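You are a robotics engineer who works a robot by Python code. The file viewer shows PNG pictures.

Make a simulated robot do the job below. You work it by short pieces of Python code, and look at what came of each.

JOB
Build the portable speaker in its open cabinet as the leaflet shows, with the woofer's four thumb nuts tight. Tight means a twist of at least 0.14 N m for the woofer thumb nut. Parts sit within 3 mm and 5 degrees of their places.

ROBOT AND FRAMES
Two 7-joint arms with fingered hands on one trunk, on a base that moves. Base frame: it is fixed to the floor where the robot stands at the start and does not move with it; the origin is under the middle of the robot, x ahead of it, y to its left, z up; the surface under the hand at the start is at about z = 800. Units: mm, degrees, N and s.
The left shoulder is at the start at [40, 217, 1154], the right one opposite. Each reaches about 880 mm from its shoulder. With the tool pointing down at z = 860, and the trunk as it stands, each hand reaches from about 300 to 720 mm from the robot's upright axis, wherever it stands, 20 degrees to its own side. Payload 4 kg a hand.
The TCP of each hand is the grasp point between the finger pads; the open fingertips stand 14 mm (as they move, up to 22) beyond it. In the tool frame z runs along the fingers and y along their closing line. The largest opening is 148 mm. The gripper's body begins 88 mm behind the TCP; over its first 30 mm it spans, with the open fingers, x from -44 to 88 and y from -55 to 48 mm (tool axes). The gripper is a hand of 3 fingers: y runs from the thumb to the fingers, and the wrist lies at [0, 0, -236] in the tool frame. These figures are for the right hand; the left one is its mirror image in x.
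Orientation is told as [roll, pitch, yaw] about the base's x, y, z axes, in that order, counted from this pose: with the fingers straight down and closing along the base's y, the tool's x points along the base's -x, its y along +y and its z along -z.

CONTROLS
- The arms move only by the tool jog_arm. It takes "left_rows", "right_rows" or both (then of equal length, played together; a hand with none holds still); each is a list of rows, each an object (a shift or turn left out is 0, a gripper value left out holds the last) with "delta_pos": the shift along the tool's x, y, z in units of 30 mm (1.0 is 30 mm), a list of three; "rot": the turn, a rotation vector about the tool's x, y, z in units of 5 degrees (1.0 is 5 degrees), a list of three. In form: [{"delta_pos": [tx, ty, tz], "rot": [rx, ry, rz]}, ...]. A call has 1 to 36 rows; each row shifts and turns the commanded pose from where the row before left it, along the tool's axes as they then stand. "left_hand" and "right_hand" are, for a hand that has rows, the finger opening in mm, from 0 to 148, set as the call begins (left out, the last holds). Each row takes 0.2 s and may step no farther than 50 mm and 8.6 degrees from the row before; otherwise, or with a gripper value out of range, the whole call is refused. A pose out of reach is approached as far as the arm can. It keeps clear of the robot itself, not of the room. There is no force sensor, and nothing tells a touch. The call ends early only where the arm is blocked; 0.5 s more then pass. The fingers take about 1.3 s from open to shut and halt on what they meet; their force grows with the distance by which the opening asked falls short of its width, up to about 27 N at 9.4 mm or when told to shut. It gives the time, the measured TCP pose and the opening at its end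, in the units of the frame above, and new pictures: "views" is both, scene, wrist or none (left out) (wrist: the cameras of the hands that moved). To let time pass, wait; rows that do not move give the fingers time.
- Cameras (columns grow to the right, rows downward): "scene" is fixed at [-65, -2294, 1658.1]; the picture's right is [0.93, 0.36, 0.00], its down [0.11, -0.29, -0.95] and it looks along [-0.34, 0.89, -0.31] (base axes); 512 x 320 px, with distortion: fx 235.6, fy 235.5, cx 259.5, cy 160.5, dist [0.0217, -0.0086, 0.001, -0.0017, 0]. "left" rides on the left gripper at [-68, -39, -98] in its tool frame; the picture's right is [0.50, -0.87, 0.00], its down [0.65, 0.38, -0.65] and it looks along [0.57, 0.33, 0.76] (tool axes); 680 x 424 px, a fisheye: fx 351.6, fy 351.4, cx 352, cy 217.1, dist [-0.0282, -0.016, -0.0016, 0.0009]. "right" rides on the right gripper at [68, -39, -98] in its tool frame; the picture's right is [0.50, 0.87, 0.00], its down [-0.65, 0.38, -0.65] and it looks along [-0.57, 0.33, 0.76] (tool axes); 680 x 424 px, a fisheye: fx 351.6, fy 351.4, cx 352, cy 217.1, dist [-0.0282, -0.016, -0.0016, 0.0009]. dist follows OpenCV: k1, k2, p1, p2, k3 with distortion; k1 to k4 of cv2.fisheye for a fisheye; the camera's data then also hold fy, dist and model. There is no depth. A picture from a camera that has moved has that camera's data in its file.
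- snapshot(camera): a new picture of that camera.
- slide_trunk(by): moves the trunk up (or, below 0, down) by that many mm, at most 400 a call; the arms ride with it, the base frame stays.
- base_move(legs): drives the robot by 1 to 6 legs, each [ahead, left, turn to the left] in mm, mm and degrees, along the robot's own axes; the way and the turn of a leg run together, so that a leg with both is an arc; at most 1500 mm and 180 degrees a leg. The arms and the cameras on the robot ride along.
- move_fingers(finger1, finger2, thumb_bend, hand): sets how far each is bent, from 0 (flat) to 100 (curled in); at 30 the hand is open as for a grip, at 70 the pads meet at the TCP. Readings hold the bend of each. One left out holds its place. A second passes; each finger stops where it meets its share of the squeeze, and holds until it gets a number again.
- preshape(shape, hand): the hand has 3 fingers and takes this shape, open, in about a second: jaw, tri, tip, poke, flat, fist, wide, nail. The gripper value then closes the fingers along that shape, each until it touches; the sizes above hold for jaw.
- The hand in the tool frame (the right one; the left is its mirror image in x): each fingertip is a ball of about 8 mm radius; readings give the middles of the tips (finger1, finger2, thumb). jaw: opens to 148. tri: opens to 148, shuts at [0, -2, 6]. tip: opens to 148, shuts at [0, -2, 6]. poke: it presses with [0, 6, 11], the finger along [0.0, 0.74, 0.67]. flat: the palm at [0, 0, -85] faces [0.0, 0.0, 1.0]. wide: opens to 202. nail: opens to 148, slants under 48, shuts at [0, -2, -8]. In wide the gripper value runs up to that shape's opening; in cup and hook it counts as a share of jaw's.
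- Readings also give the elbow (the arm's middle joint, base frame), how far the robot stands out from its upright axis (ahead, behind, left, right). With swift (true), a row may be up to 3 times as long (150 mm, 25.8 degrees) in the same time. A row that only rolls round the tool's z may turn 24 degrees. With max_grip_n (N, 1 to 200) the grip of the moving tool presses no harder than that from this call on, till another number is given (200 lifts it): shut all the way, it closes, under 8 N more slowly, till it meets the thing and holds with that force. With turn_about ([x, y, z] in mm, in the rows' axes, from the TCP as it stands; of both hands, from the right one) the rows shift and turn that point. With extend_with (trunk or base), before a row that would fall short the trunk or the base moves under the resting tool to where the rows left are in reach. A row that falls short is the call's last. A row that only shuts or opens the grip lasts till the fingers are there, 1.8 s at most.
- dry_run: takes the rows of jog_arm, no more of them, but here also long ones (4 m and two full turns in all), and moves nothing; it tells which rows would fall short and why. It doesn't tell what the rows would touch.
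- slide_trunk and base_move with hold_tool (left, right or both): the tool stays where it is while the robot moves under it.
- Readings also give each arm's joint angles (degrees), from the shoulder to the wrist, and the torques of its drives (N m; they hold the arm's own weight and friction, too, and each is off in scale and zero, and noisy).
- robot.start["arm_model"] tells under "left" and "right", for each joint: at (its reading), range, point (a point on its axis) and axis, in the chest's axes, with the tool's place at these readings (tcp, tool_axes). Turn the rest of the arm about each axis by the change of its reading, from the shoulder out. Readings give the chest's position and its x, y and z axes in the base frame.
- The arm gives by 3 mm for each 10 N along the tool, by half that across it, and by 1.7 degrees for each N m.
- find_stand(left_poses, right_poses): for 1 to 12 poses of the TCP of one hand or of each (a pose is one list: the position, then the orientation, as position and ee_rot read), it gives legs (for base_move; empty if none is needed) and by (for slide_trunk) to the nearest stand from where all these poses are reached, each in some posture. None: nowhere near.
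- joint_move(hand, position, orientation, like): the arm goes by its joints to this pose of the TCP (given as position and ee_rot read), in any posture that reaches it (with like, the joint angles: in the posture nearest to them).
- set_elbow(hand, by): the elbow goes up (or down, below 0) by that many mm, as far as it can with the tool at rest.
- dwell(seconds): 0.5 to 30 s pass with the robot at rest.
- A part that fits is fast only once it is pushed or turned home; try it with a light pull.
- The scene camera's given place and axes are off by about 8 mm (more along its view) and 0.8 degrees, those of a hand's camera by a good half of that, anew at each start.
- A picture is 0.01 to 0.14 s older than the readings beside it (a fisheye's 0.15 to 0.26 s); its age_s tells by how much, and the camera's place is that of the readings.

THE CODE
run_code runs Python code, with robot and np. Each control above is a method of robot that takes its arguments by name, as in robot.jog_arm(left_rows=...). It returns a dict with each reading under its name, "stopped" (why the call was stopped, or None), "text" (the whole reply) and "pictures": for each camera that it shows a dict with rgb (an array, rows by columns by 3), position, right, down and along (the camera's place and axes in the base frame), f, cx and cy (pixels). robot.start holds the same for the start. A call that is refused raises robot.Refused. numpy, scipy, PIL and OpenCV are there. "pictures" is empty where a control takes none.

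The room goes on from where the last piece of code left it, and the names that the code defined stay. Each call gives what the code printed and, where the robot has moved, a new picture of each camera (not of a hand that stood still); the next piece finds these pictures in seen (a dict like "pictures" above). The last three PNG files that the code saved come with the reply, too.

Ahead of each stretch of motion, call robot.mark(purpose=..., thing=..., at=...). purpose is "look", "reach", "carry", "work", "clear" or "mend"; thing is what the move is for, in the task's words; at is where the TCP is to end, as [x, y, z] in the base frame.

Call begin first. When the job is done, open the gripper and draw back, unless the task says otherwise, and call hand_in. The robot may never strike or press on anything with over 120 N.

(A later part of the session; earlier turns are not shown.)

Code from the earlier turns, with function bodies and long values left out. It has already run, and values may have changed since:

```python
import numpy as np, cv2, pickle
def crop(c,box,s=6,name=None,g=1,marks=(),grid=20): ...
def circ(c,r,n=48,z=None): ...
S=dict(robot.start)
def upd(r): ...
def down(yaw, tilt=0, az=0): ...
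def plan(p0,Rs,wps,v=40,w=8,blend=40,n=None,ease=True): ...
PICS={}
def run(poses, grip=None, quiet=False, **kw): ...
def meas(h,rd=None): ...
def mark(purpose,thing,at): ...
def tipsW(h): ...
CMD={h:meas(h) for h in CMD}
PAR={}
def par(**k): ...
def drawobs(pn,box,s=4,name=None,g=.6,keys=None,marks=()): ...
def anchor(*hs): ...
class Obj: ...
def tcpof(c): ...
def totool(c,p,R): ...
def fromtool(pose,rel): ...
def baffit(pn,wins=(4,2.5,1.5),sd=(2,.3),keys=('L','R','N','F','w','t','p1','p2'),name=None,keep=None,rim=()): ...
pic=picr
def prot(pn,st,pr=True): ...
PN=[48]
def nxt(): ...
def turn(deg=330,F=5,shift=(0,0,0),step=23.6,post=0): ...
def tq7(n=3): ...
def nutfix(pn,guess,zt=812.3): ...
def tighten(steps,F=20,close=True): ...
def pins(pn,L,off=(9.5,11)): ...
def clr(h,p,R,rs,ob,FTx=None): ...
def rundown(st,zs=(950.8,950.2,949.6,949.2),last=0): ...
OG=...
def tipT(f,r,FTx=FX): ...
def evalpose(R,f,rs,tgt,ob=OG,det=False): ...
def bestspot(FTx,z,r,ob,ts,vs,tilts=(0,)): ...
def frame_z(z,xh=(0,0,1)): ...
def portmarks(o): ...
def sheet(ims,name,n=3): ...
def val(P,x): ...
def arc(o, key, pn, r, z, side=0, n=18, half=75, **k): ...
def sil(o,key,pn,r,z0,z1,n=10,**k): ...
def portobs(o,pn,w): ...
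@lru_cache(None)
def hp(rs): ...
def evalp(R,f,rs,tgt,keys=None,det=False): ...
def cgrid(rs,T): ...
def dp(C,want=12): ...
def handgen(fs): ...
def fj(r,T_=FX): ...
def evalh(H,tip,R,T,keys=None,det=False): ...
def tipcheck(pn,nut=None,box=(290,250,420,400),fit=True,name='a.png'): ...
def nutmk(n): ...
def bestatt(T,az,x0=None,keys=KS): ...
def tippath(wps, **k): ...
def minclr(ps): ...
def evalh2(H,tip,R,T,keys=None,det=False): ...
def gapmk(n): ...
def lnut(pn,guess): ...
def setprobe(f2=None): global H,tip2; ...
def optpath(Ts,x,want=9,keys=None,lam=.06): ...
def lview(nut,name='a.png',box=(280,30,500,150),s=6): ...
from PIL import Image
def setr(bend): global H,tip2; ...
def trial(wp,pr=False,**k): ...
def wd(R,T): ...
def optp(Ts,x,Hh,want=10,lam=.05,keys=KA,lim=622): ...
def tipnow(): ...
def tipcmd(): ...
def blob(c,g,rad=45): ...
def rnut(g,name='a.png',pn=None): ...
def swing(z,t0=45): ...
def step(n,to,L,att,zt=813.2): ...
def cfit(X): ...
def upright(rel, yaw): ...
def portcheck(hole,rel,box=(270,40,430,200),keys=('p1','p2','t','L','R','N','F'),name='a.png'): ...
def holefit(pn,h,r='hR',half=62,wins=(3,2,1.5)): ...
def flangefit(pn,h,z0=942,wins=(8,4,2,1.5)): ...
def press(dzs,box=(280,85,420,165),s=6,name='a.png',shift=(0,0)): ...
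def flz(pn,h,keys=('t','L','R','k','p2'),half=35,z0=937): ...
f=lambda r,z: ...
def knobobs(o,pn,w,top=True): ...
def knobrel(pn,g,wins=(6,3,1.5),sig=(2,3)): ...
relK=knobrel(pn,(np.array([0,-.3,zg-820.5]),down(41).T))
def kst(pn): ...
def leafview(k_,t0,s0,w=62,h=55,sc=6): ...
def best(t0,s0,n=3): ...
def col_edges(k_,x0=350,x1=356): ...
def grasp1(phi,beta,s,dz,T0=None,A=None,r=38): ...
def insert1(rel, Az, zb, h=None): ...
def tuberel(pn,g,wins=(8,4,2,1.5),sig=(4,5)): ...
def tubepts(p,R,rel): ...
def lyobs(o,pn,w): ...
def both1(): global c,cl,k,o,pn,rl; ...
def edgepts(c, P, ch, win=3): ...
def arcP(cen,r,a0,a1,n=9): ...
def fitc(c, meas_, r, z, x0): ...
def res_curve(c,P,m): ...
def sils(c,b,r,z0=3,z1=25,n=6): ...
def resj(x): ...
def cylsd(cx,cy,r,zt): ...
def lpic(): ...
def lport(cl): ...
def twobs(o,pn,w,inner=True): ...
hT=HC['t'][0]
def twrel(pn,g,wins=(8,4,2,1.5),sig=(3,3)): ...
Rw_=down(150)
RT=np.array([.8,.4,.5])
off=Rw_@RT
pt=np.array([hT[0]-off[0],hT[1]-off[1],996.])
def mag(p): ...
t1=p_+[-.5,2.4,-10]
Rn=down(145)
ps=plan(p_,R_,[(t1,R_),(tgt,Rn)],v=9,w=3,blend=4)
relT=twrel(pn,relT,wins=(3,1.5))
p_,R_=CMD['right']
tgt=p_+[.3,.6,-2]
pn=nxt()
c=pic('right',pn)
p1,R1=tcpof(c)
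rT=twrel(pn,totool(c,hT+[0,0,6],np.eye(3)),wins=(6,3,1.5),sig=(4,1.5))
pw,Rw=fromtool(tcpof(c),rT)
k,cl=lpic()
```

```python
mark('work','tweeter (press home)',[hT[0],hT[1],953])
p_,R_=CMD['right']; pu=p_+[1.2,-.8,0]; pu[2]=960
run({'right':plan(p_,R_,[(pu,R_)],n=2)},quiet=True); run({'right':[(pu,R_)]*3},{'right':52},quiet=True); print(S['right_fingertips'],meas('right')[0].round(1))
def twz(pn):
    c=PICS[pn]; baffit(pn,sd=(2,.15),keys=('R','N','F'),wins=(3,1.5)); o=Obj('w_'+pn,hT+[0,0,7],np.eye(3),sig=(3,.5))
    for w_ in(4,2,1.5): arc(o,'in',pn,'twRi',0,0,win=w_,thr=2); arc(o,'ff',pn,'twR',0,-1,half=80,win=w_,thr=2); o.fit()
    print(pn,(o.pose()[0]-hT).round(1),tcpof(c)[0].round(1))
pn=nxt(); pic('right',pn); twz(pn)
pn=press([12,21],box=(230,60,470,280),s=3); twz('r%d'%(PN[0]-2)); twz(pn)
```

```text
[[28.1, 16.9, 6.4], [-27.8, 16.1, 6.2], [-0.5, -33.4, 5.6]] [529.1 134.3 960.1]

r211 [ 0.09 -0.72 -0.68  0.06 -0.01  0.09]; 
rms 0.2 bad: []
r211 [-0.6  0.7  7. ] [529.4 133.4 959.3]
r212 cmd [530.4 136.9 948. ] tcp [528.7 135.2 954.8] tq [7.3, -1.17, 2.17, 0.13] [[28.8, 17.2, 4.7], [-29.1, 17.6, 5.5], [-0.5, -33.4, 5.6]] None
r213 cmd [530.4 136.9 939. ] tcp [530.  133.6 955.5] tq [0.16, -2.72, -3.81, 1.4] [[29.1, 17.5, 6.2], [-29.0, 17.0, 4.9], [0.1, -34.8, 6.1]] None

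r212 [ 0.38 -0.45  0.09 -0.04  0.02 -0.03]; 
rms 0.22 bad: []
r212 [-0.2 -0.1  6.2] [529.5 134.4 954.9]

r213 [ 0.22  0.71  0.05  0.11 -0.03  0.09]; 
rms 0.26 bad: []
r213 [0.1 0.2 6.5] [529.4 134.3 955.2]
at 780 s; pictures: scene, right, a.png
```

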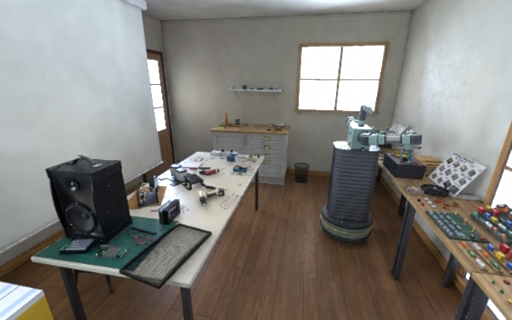

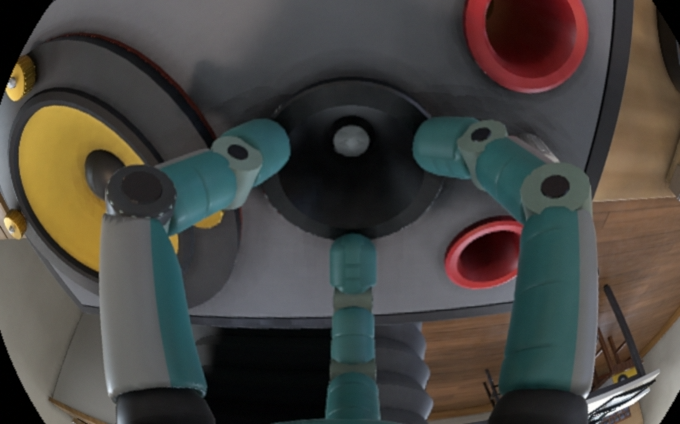

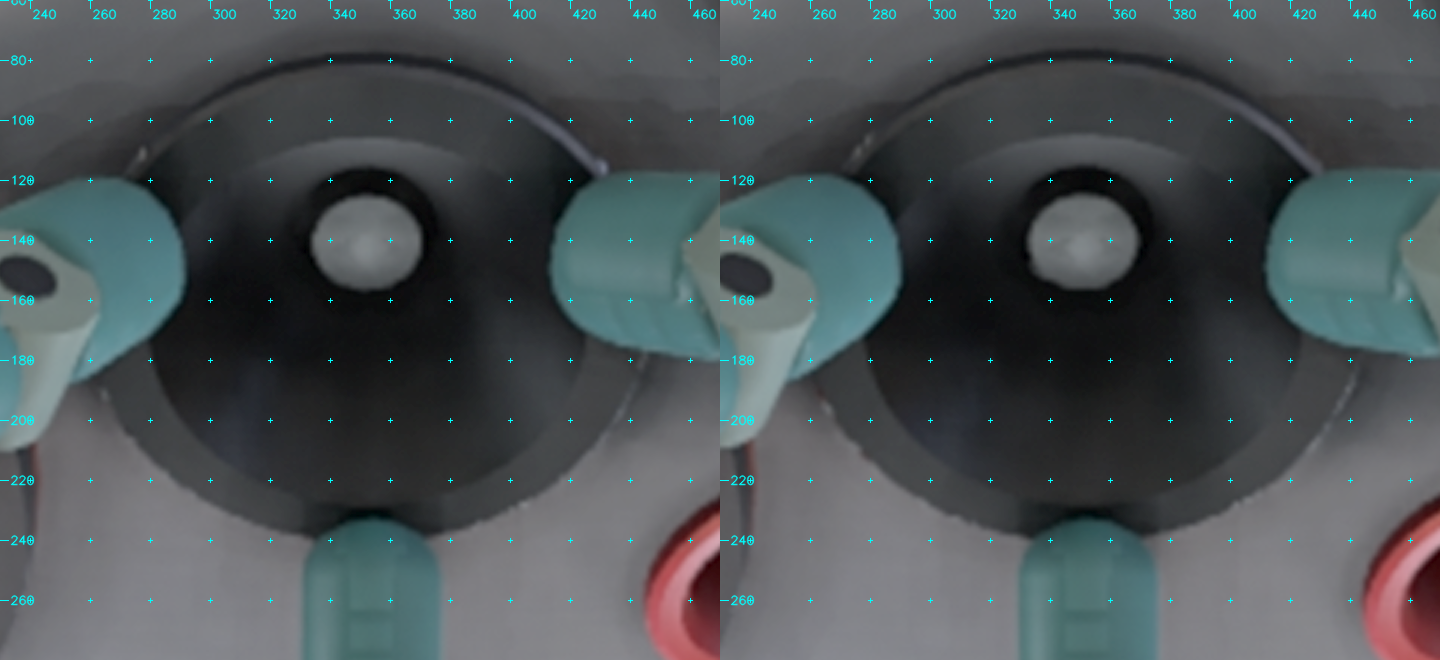

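```python
mark('mend','knob (lift clear and press home)',[529,63,954])
p_,R_=CMD['right']; p1=np.array([p_[0],p_[1],964.]); run({'right':plan(p_,R_,[(p1,R_)],n=3,ease=False)},quiet=True)
pk=np.array([530.2,64.5,974.]); ps=plan(p1,R_,[(np.array([530,120,978.]),R_),(pk+[0,0,4],R_),(pk,R_)],v=20,w=5,blend=8)
r=run({'right':ps+[ps[-1]]},{'right':41})
pn=nxt(); c=pic('right',pn); baffit(pn,sd=(2,.15),keys=('R','N','F'),wins=(3,1.5))
o=Obj('k_'+pn,[528.8,62.8,955.3],np.eye(3),sig=(3,.01)); par(**{'k_'+pn+'_z':(955.3,.5)})
for w_ in(7,4,2,1.5): knobobs(o,pn,w_); o.fit()
print(o.pose()[0].round(1),tcpof(c)[0].round(1),totool(c,*o.pose())[0].round(1)); drawobs(pn,(290,90,410,210),6,g=.8,name='a.png')
```

```text
right [529.5  62.  976. ] [  0.2  -0.1 145.4] err [-0.7 -2.5  2. ] [-0.1  0.2  0.4] w 41.0 bend [59.0, 59.0, 59.0] tips [[23.1, 13.8, 6.2], [-24.6, 13.7, 5.6], [-0.3, -28.4, 6.0]] 
  q [103.7, 38.2, -97.0, 111.8, -113.0, 105.9, -16.5] tq [12.47, -0.67, 6.07, -0.23, -0.17, -0.28, -0.08]
clock 782.9 chest [  82.5  227.8 1150.7]

r214 [-0.76 -0.21  0.41  0.04  0.07  0.06]; 
rms 0.25 bad: []
[530.1  62.  955.8] [528.8  61.8 976.2] [ 1.  -1.  20.4]
at 783 s; pictures: scene, right, a.png
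```

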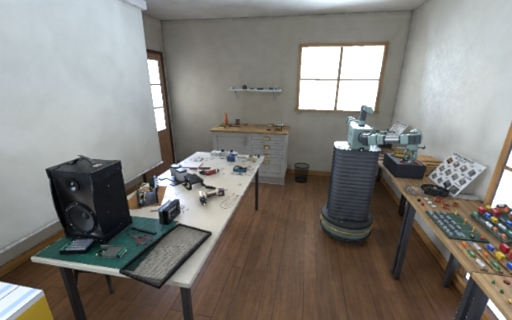

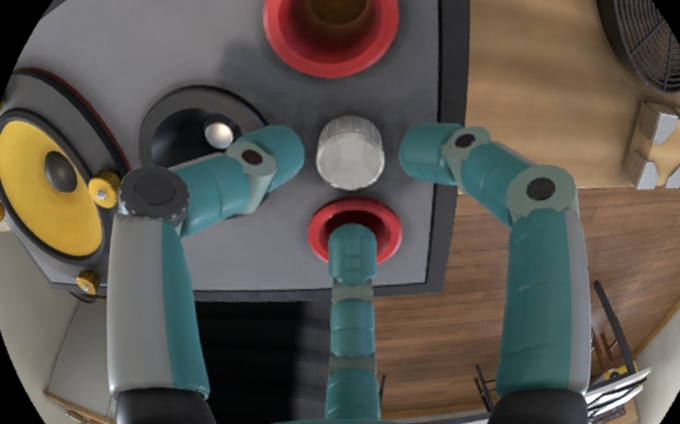

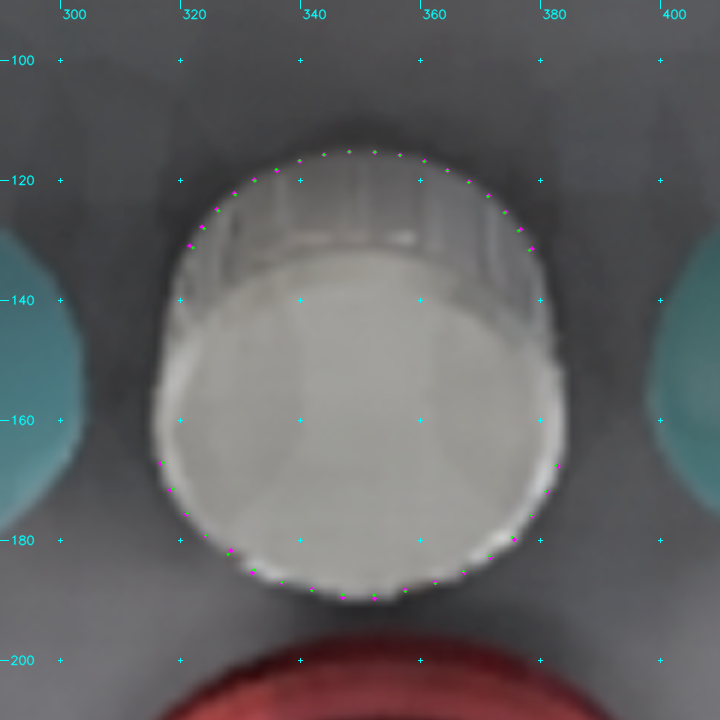

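```python
p_,R_=CMD['right']; pd=p_+[.2,.8,0]; pd[2]=953.5
run({'right':plan(p_,R_,[(pd,R_)],n=4)+[(pd,R_)]},quiet=True); run({'right':[(pd,R_)]},{'right':0},max_grip_n=20,quiet=True)
pn=nxt(); c=pic('right',pn); baffit(pn,sd=(2,.15),keys=('R','N','F'),wins=(3,1.5)); g0=tcpof(c)[0]; print(g0.round(1),col_edges(pn),S['right_fingertips'])
ps=[(pd+[0,0,dz],R_) for dz in(6,16,27,33,33,27,19,14,14,14)]; run({'right':ps},quiet=True)
pn=nxt(); c=pic('right',pn); baffit(pn,sd=(2,.15),keys=('R','N','F'),wins=(3,1.5)); print((tcpof(c)[0]-g0).round(1),col_edges(pn)); crop(c,(310,100,390,180),8,g=.8,name='a.png')
```

```text
r215 [-0.42 -0.86  0.48  0.01  0.    0.08]; 
rms 0.31 bad: []
[529.4  62.8 953. ] [np.float64(142.2), np.float64(226.97)] [[16.5, 9.8, 5.8], [-15.9, 8.6, 4.8], [-0.2, -17.9, 5.2]]

r216 [-0.96 -0.91  0.77 -0.03  0.03  0.07]; 
rms 0.21 bad: []
[ 0.1  0.7 15.9] [np.float64(142.14), np.float64(227.33)]
at 788 s; pictures: scene, right, a.png
```

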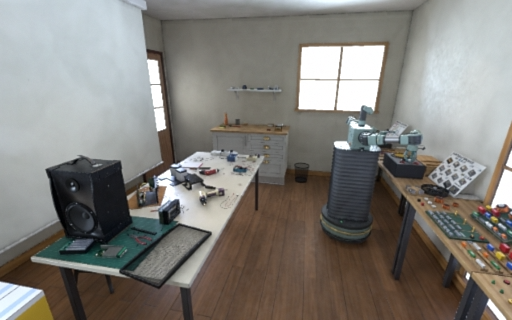

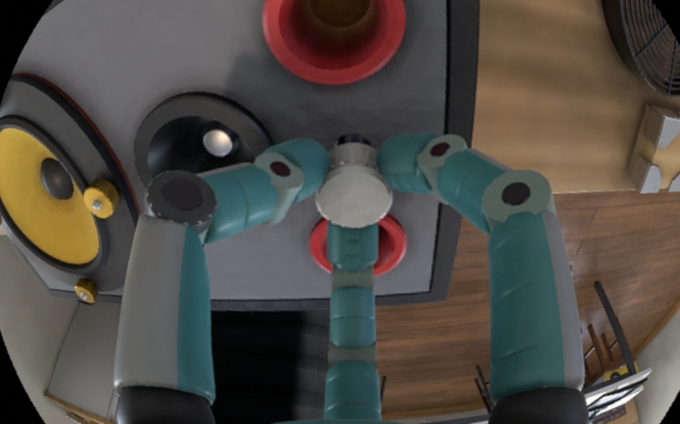

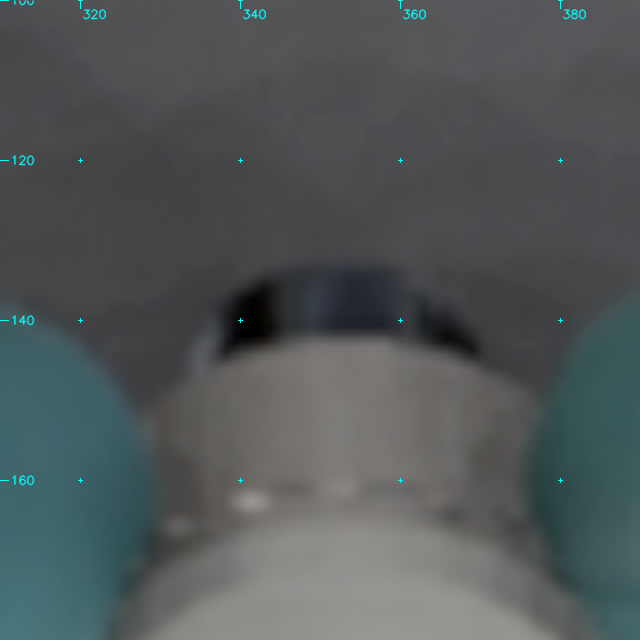

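```python
mark('work','knob (press home)',[529.5,63,952])
p_,R_=CMD['right']; ps=[(np.array([pd[0],pd[1]-.3,z]),R_) for z in(964,960,956,952,948,944,941,941,941)]; r=run({'right':ps})
pn=nxt(); c=pic('right',pn); baffit(pn,sd=(2,.15),keys=('R','N','F'),wins=(3,1.5)); print((tcpof(c)[0]-g0).round(1),col_edges(pn))
mark('clear','knob',[530,60,985])
p1=np.array([pd[0],pd[1]-.3,950.]); run({'right':plan(*CMD['right'],[(p1,R_)],n=2)},quiet=True); run({'right':[(p1,R_)]*2},{'right':38},quiet=True)
pn=nxt(); c=pic('right',pn); baffit(pn,sd=(2,.15),keys=('R','N','F'),wins=(3,1.5)); rk=knobrel(pn,relK); print(fromtool(tcpof(c),rk)[0].round(1))
ims=[leafview(k_,-153,58,w=27,h=26,sc=13) for k_ in('r126','r125')]+[leafview('r125',-262,48,w=27,h=26,sc=13)]
Image.fromarray(np.clip(255*(np.hstack(ims)/255.)**.6,0,255).astype(np.uint8)).save('a.png')
sheet([crop(PICS['r125'],(250,0,580,290),2.6,g=.6),crop(PICS['r197'],(570,0,680,150),5,g=.6)],'b.png',2)
```

```text
right [529.8  65.7 951.8] [ -0.2   0.2 145.4] err [-0.6  0.7 10.8] [ 0.1 -0.3  0.4] w 24.2 bend [65.0, 65.0, 64.0] tips [[15.7, 8.7, 4.8], [-15.9, 8.6, 4.8], [0.0, -16.9, 4.4]] 
  q [100.6, 38.2, -97.8, 112.4, -115.3, 103.3, -14.7] tq [4.65, -0.88, 0.51, 0.87, -0.16, -0.34, -0.03]
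clock 789.9 chest [  80.5  230.  1150.8]

r217 [-0.76 -1.23 -0.83 -0.03 -0.01  0.07]; 
rms 0.33 bad: []
[ 0.3  0.4 -2.2] [np.float64(145.2), np.float64(231.02)]

r218 [-0.01 -1.31 -0.77 -0.01 -0.    0.09]; 
rms 0.34 bad: []
[530.1  61.9 955.6]
at 792 s; pictures: scene, right, b.png
```

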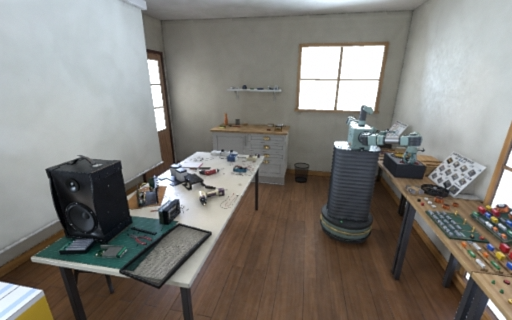

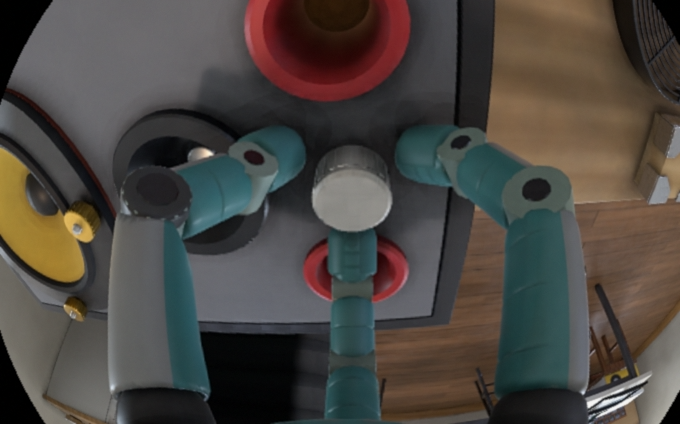

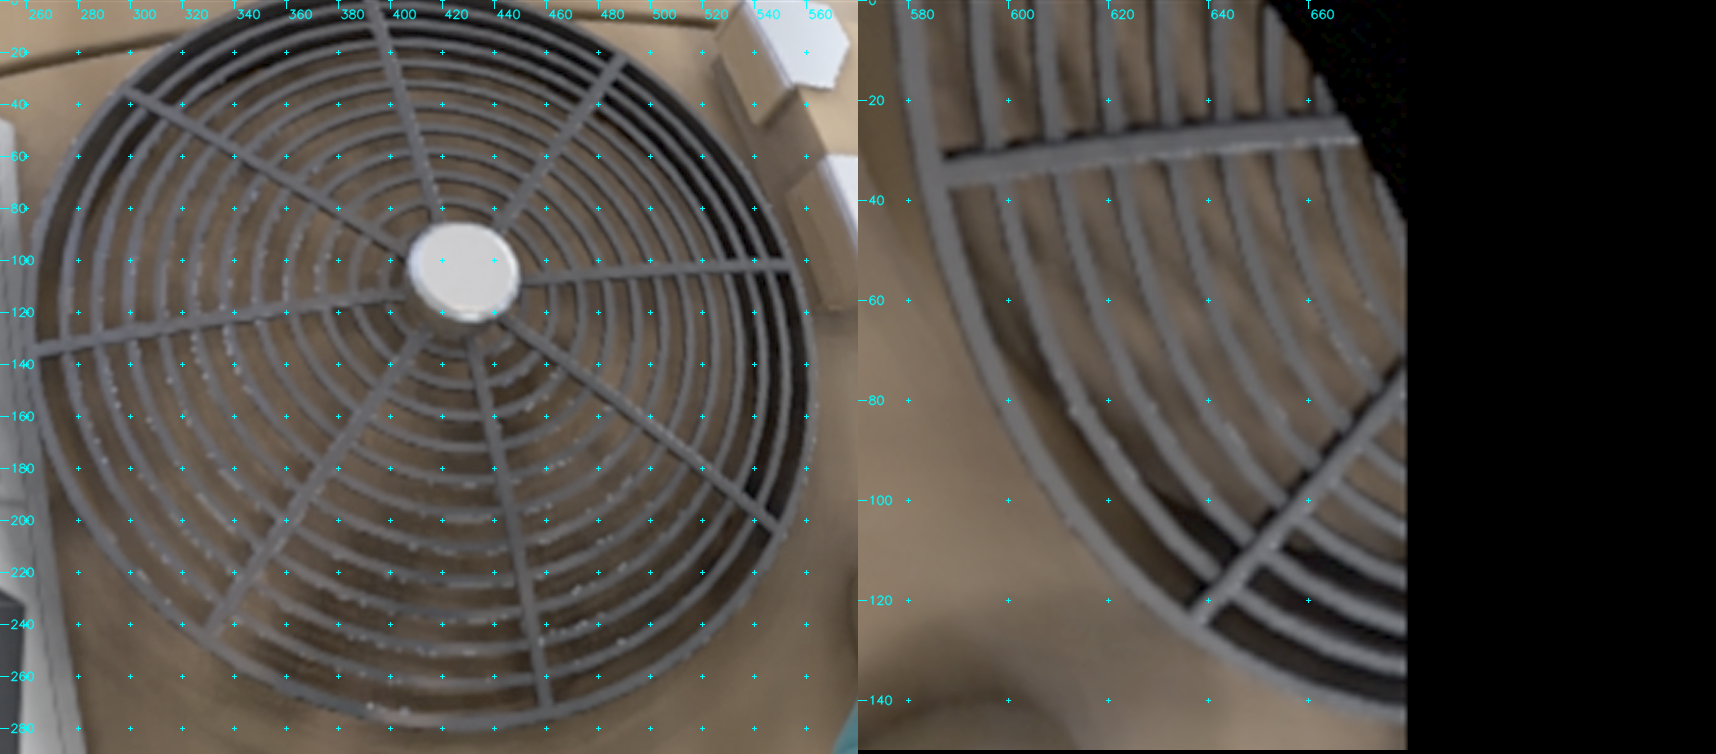

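```python
par(gR=(95,2),gH=(26,2),ghR=(11,2),ghZ=(9,4),ghT=(1.5,1.5))
GR=Obj('gr2',[625.7,-253.5,829],np.eye(3),sig=(4,.01)); par(gr2_z=(829,2))
for w_ in(4,2.5,1.5):
    k=dict(win=w_,thr=2)
    for k_ in('r125','r124','r184','r189'):
        arc(GR,'tf',k_,'gR',0,-1,half=70,**k); arc(GR,'bn',k_,'gR',lambda P:-P['gH'],1,half=50,**k); arc(GR,'hub',k_,'ghR','ghZ',-1,half=90,**k)
    for k_ in('r123','r122','r126','r159'): arc(GR,'bn',k_,'gR',lambda P:-P['gH'],1,half=40,**k)
    GR.fit(extra=('gR','gH','ghR','ghZ'))
pG=GR.pose()[0]; print(pG.round(1),[round(PAR[k_],2) for k_ in('gR','gH','ghR','ghZ')])
mk=[circ(pG,PAR['gR']),circ(pG-[0,0,PAR['gH']],PAR['gR']),circ(pG+[0,0,PAR['ghZ']],PAR['ghR']),circ(pG,PAR['ghR'])]+[np.linspace(pG,pG+95*np.array([np.cos(a),np.sin(a),0]),9) for a in np.radians(np.arange(0,360,45))]
a=crop(PICS['r124'],(255,0,565,230),3,g=.6,marks=mk); b=crop(PICS['r189'],(25,130,175,275),4.75,g=.6,marks=mk)
sheet([a,b],'g1.png',2)
ims=[leafview(k_,-153,58,w=27,h=26,sc=11) for k_ in('r126','r125')]+[leafview('r125',-262,48,w=27,h=26,sc=11)]
Image.fromarray(np.clip(255*(np.hstack(ims)/255.)**.6,0,255).astype(np.uint8)).save('g2.png')
```

```text
[ 625.4 -251.9  827.6] [np.float64(95.12), np.float64(25.79), np.float64(11.47), np.float64(12.7)]
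at 792 s; pictures: g1.png, g2.png
```

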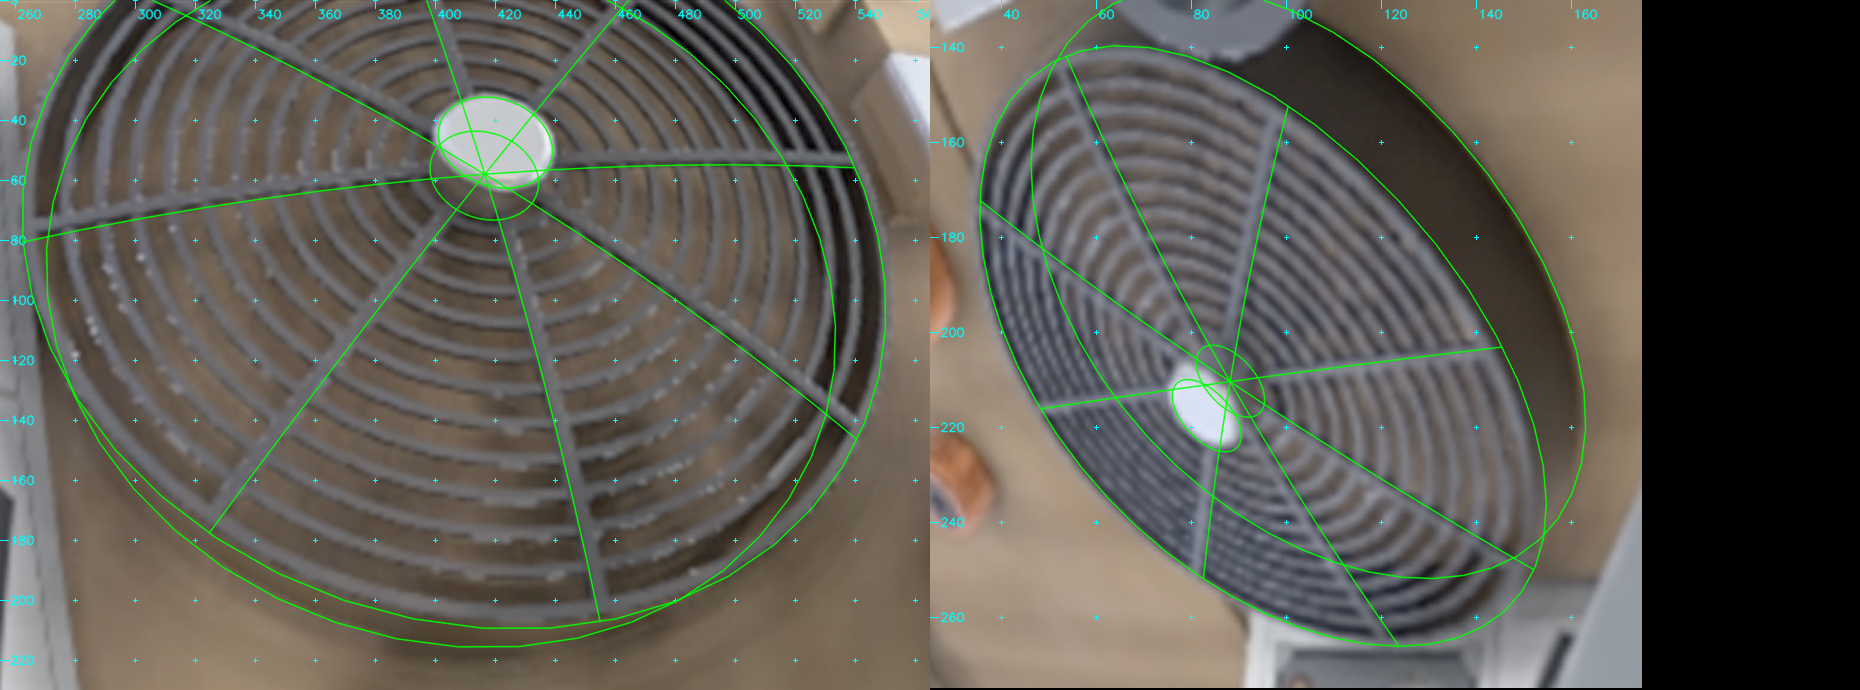

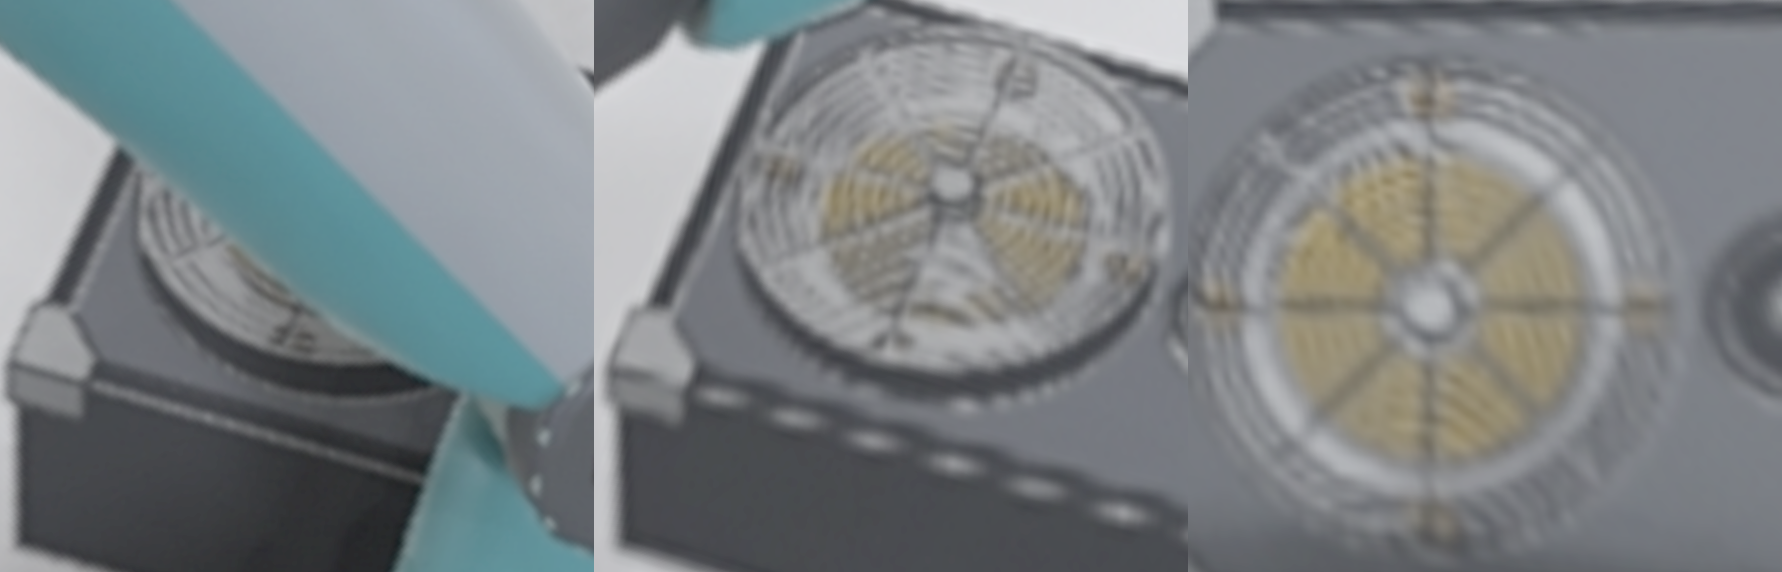

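```python
mark('reach','grille',[625.4,-252,830])
anchor('right'); p_,R_=CMD['right']; Rw_=down(145)
ps=plan(p_,R_,[(p_+[0,0,32],Rw_),(np.array([570,-70,982.]),Rw_),(np.array([624,-245,905.]),Rw_),(np.array([625.4,-252,878.]),Rw_)],v=34,w=6,blend=26)
obE={k_:OG[k_] for k_ in('cab','knob','grille','block','leaf')}
print([clr('right',p,R,(28,)*3,obE)[0] for p,R in ps])
r=run({'right':ps},max_grip_n=200); upd(robot.preshape(shape='nail',hand='right'))
pn=nxt(); c=pic('right',pn); kG0=pn
anchor('right'); ps=plan(*CMD['right'],[(np.array([625.4,-252,850.]),Rw_)],n=7); r=run({'right':ps+[ps[-1]]*2},{'right':34})
pn=nxt(); c=pic('right',pn)
crop(c,(290,110,410,230),7,g=.6,marks=mk[2:],name='a.png'); crop(PICS[kG0],(120,0,580,330),3,g=.6,marks=mk,name='b.png')
```

```text
[(5.5, 'knob', 'f10'), (11.7, 'knob', 'th0'), (17.4, 'knob', 'th0'), (33.1, 'cab', 'th0'), (38.3, 'cab', 'th0'), (57.5, 'cab', 'th0'), (77.7, 'cab', 'th0'), (95.8, 'cab', 'th1'), (102.0, 'grille', 'f10'), (89.3, 'grille', 'f10'), (76.7, 'grille', 'f10'), (61.2, 'grille', 'f10'), (45.0, 'grille', 'f10'), (34.0, 'grille', 'f10')]
right [ 623.7 -252.8  879.4] [ -0.1   0.3 144.9] err [-1.7 -0.8  1.4] [-0.1 -0.3 -0.1] w 37.3 bend [60.0, 60.0, 60.0] tips [[24.0, 13.9, 5.5], [-23.7, 13.2, 6.7], [-1.0, -27.6, 5.8]] 
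  q [95.6, 55.7, -107.5, 68.7, -110.8, 94.4, -71.8] tq [11.51, -1.56, 6.57, -0.06, -0.13, -0.22, -0.01]
clock 796.5 chest [  82.3  227.9 1150.8]
right [ 627.  -253.   849.1] [ -0.1   0.3 144.9] err [ 1.6 -1.  -0.9] [-0.1 -0.3 -0.1] w 34.4 bend [67.0, 67.0, 53.0] tips [[20.3, 12.0, -9.4], [-20.1, 12.1, -8.6], [-0.2, -28.1, -6.8]] 
  q [91.5, 54.7, -106.6, 66.3, -109.8, 90.6, -71.3] tq [13.1, -0.08, 5.82, 0.01, -0.12, -0.11, -0.07]
clock 799.9 chest [  82.4  227.9 1150.8]
at 800 s; pictures: scene, right, a.png, b.png
```

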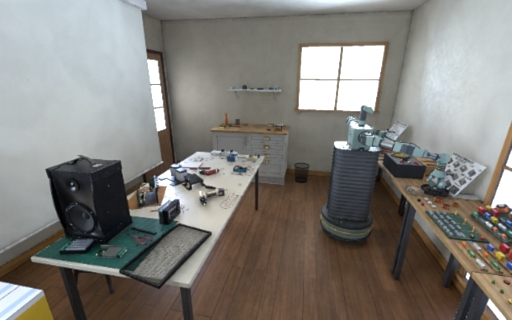

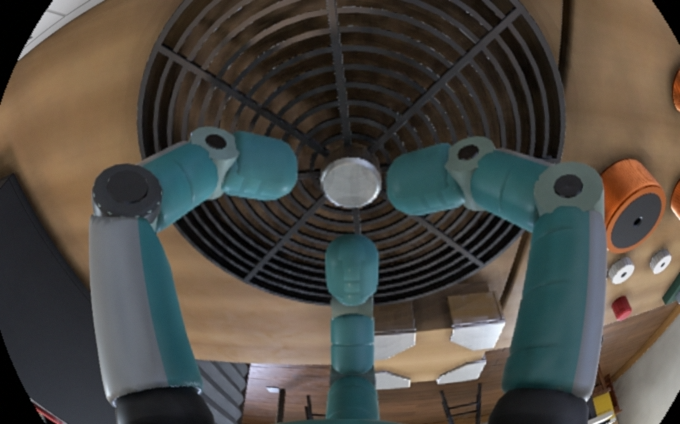

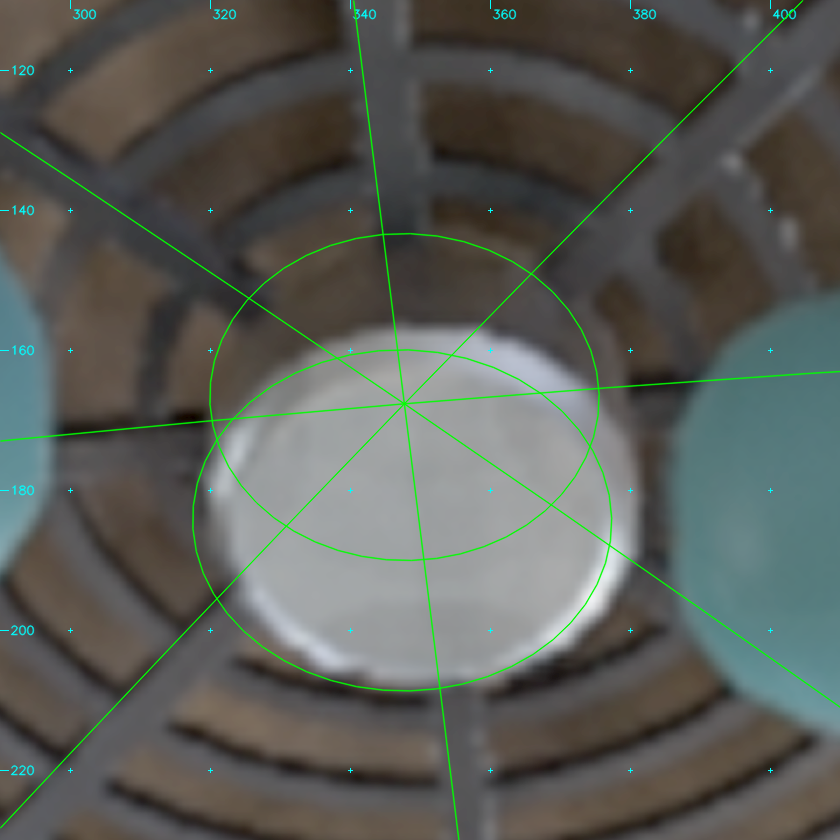

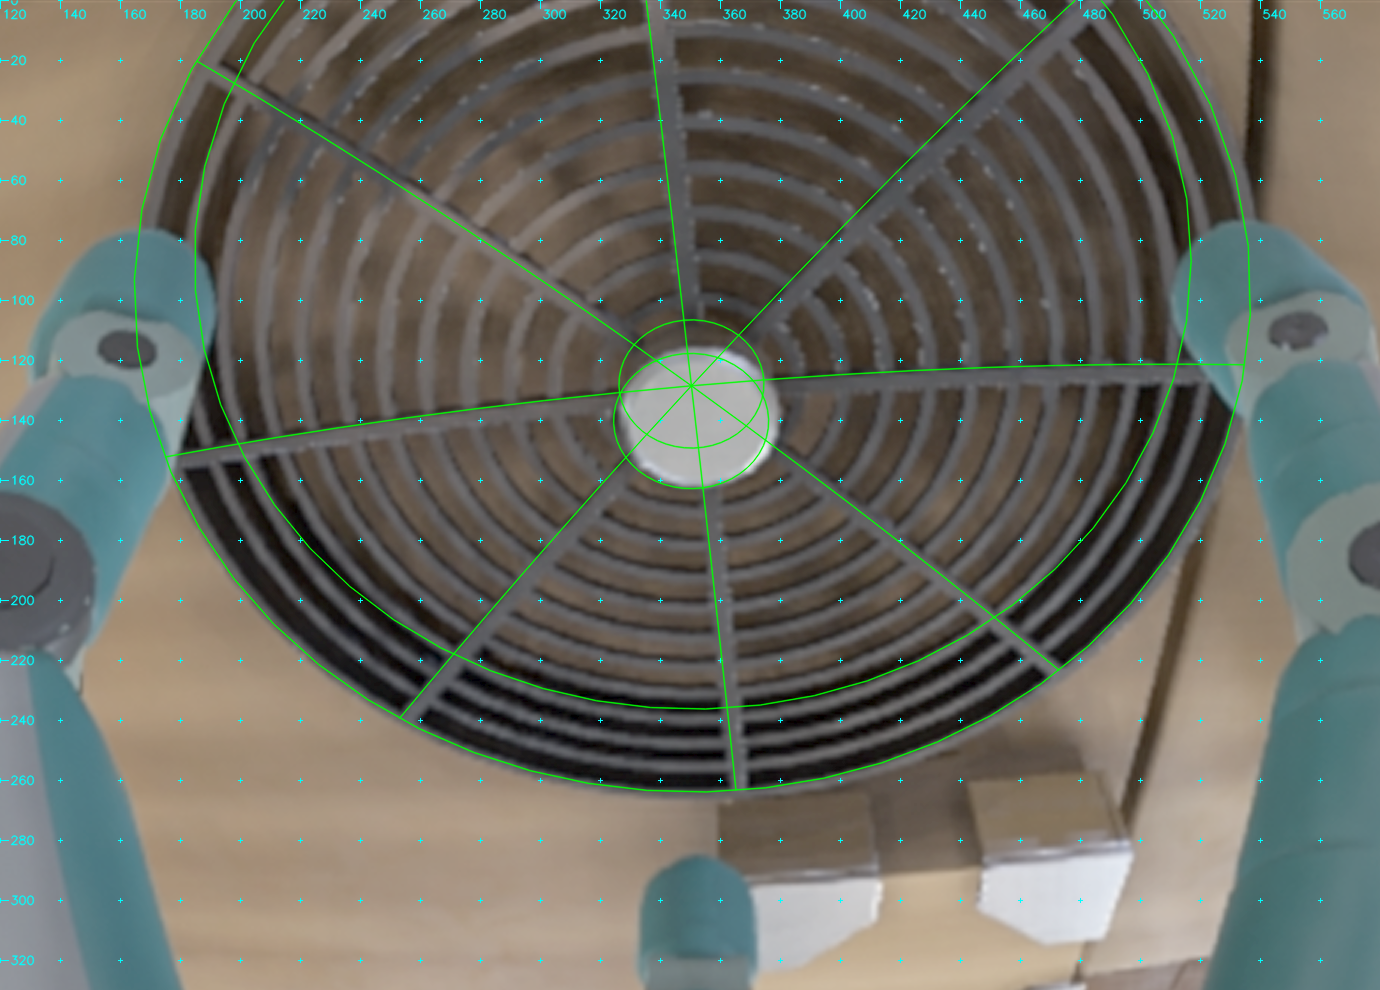

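```python
par(gR=(95.1,.7),ghR=(11.7,.7),ghZ=(9,2),gsW=(1.6,.5))
def ringarc(o,key,pn,r,z,a0,a1,n=10,**k):
    p,R=o.pose(); cl_=R.T@(PICS[pn]['position']-p); a=np.arctan2(cl_[1],cl_[0])+np.radians(np.linspace(a0,a1,n))
    return o.edge(key,pn,lambda P:np.stack([val(P,r)*np.cos(a),val(P,r)*np.sin(a),np.full(len(a),val(P,z))],1),**k)
def grobs(o,pn,w,hub=True):
    k=dict(win=w,thr=2)
    ringarc(o,'a',pn,'gR',0,105,255,24,**k); ringarc(o,'b',pn,'gR',0,40,100,12,**k); ringarc(o,'c',pn,'gR',0,-100,-40,12,**k)
    if hub: ringarc(o,'h',pn,'ghR','ghZ',100,260,12,**k)
GR=Obj('gr3',[625,-253,829],np.eye(3),sig=(4,.01)); par(gr3_z=(829,1.5))
for w_ in(5,3,1.5):
    for k_ in(kG0,pn): grobs(GR,k_,w_)
    ringarc(GR,'h','r125','ghR','ghZ',100,260,12,win=w_,thr=2); ringarc(GR,'a','r125','gR',0,110,250,20,win=w_,thr=2)
    GR.fit(extra=('gR','ghR','ghZ'))
pG=GR.pose()[0]; print(pG.round(1),[round(PAR[k_],2) for k_ in('gR','ghR','ghZ')],tcpof(c)[0].round(1))
o=Obj('hub1',pG+[0,0,PAR['ghZ']],np.eye(3),sig=(3,.01)); par(hub1_z=(pG[2]+PAR['ghZ'],.3))
for w_ in(4,2,1.5): ringarc(o,'h',pn,'ghR',0,70,290,16,win=w_,thr=2); o.fit()
print(o.pose()[0].round(1),(o.pose()[0]-tcpof(c)[0]).round(1))
drawobs(pn,(120,0,580,330),3,g=.6,name='b.png',marks=[np.linspace(pG,pG+95*np.array([np.cos(a),np.sin(a),0]),9) for a in np.radians(np.arange(0,360,45))])
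```

```text
[ 624.9 -253.   829.3] [np.float64(92.69), np.float64(11.11), np.float64(10.41)] [ 627.3 -253.4  849.3]
[ 624.8 -253.3  839.7] [-2.5  0.1 -9.6]
at 800 s; pictures: b.png
```

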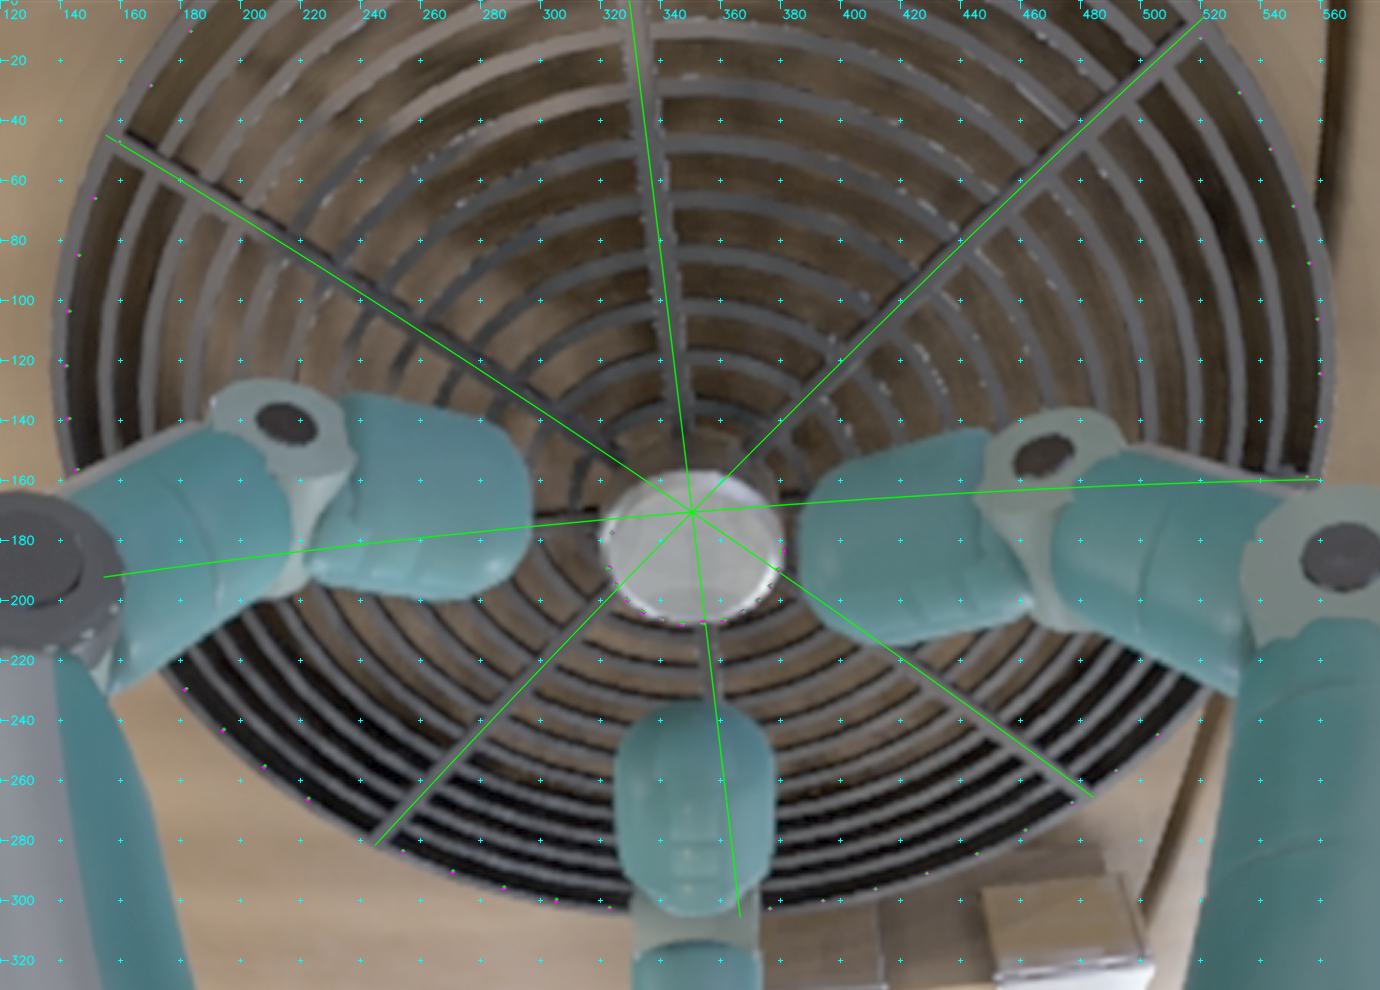

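```python
import inspect
print(pn, meas('right'), CMD['right'][0])
c=PICS[pn]
crop(c,(0,0,680,424),2,name='g_now.png',g=.8,grid=50)
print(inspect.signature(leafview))
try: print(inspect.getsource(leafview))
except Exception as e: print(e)
import os,glob
fs=sorted(glob.glob('*.png'),key=os.path.getmtime); print(fs[-40:])
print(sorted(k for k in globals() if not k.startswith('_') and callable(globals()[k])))
```

```text
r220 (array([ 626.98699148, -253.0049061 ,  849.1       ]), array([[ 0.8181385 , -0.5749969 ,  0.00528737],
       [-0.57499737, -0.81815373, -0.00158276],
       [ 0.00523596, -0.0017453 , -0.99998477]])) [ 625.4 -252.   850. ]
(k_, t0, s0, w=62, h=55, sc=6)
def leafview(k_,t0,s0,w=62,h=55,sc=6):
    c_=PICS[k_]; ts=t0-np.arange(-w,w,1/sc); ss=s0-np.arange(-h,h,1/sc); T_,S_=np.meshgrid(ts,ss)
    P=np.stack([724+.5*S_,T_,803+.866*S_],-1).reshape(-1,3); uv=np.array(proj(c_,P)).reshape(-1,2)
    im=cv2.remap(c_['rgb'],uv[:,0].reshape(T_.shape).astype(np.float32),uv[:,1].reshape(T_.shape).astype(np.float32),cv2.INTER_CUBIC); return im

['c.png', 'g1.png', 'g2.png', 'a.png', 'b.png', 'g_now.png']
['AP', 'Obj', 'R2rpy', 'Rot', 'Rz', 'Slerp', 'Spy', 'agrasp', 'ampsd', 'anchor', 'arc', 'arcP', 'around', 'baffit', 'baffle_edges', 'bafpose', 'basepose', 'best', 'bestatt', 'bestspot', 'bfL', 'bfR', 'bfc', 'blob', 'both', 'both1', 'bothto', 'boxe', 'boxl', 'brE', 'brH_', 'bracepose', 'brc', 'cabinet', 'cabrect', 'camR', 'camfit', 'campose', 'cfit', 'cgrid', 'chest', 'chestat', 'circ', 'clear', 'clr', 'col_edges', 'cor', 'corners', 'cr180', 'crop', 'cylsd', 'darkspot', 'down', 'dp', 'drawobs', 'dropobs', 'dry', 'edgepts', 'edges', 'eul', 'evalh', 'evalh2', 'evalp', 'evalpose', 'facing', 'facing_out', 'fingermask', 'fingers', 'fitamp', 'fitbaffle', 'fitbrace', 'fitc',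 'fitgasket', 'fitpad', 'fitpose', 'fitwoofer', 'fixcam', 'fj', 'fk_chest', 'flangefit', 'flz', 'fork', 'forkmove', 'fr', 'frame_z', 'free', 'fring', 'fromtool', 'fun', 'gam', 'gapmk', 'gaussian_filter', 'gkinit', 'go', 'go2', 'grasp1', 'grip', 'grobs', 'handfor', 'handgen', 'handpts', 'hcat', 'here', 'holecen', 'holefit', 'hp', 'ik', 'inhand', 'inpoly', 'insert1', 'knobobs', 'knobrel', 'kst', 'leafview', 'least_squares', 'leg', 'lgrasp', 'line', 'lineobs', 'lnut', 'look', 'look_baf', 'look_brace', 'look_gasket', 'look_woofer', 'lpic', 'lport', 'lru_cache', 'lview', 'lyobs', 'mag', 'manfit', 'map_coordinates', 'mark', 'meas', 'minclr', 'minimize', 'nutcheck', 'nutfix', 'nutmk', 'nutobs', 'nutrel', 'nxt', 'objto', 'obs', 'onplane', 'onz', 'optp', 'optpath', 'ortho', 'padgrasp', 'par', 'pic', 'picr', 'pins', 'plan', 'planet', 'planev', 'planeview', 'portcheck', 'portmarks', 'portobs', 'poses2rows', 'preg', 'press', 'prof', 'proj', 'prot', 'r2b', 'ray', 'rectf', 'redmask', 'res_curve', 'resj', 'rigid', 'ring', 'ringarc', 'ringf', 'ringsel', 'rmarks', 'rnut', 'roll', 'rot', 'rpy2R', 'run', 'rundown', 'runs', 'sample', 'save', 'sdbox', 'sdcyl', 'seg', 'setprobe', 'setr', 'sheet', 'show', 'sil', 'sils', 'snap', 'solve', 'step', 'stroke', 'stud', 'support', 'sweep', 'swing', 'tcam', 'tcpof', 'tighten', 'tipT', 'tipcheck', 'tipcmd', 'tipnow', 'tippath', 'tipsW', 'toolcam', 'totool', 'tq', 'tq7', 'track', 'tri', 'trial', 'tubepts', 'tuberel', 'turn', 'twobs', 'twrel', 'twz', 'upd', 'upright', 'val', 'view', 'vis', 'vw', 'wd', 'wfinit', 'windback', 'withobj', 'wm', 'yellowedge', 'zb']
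at 800 s; pictures: g_now.png
```

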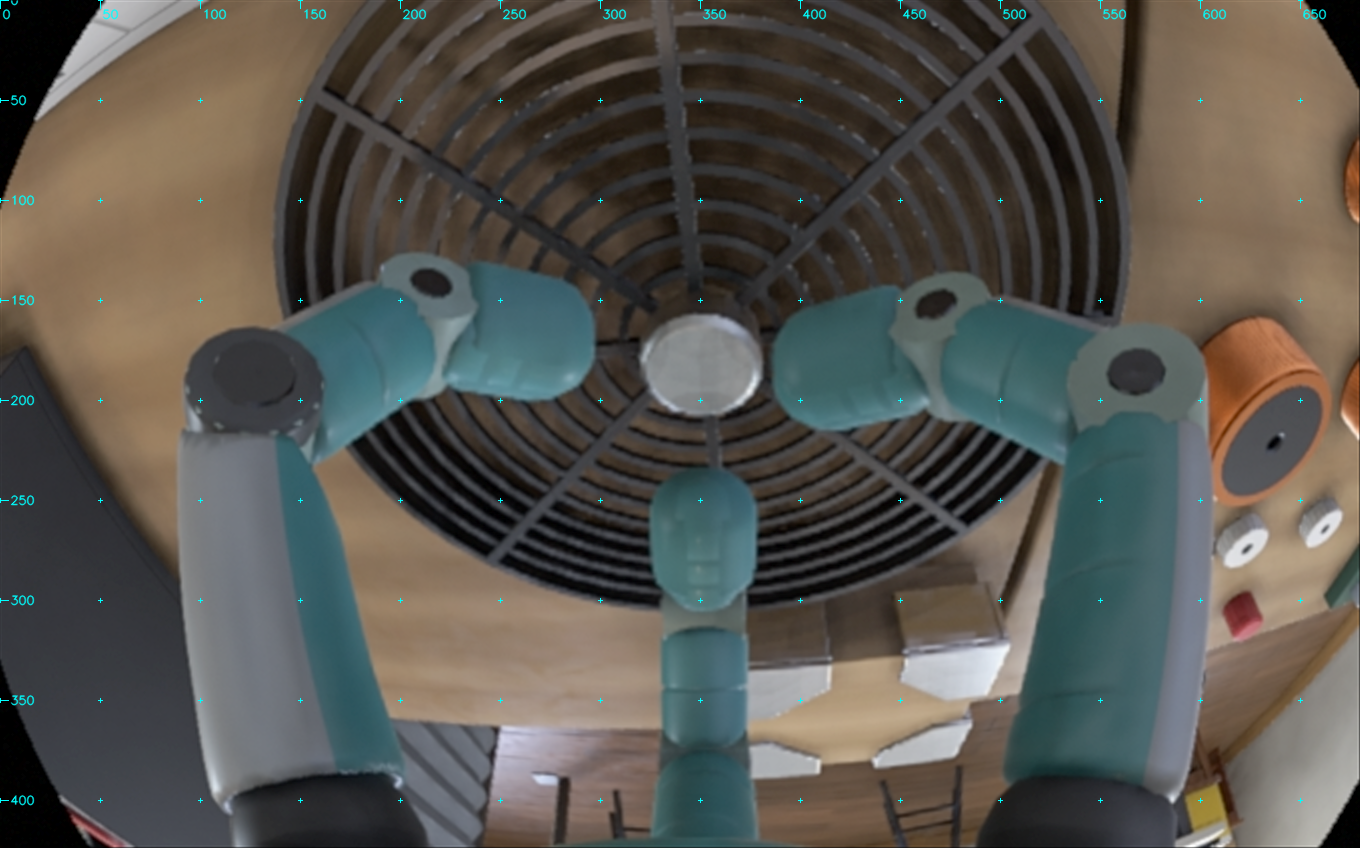

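```python
p_,R_=CMD['right']
mark('reach','grille',[624.9,-253,830])
tgt=np.array([623.2,-251.8,831.0])
ps=[(p_+(tgt-p_)*[min(1,2*s),min(1,2*s),s],R_) for s in (.25,.5,.75,1,1)]
r=run({'right':ps},quiet=True); print(r['stopped'],meas('right')[0].round(1),S['right_fingertips'])
pn=nxt(); c=pic('right',pn); kG1=pn
crop(c,(240,100,460,280),6,name='g_a1.png',g=.8,grid=20)
print(tipsW('right'))
```

```text
None [ 625.2 -253.1  831.4] [[20.8, 11.5, -8.1], [-21.9, 12.7, -8.2], [0.8, -24.9, -7.5]]
[[ 635.60607954 -274.47169042  839.58871368]
 [ 599.98104047 -250.90092891  839.46304213]
 [ 640.17636906 -233.19189705  838.94753262]]
at 801 s; pictures: scene, right, g_a1.png
```

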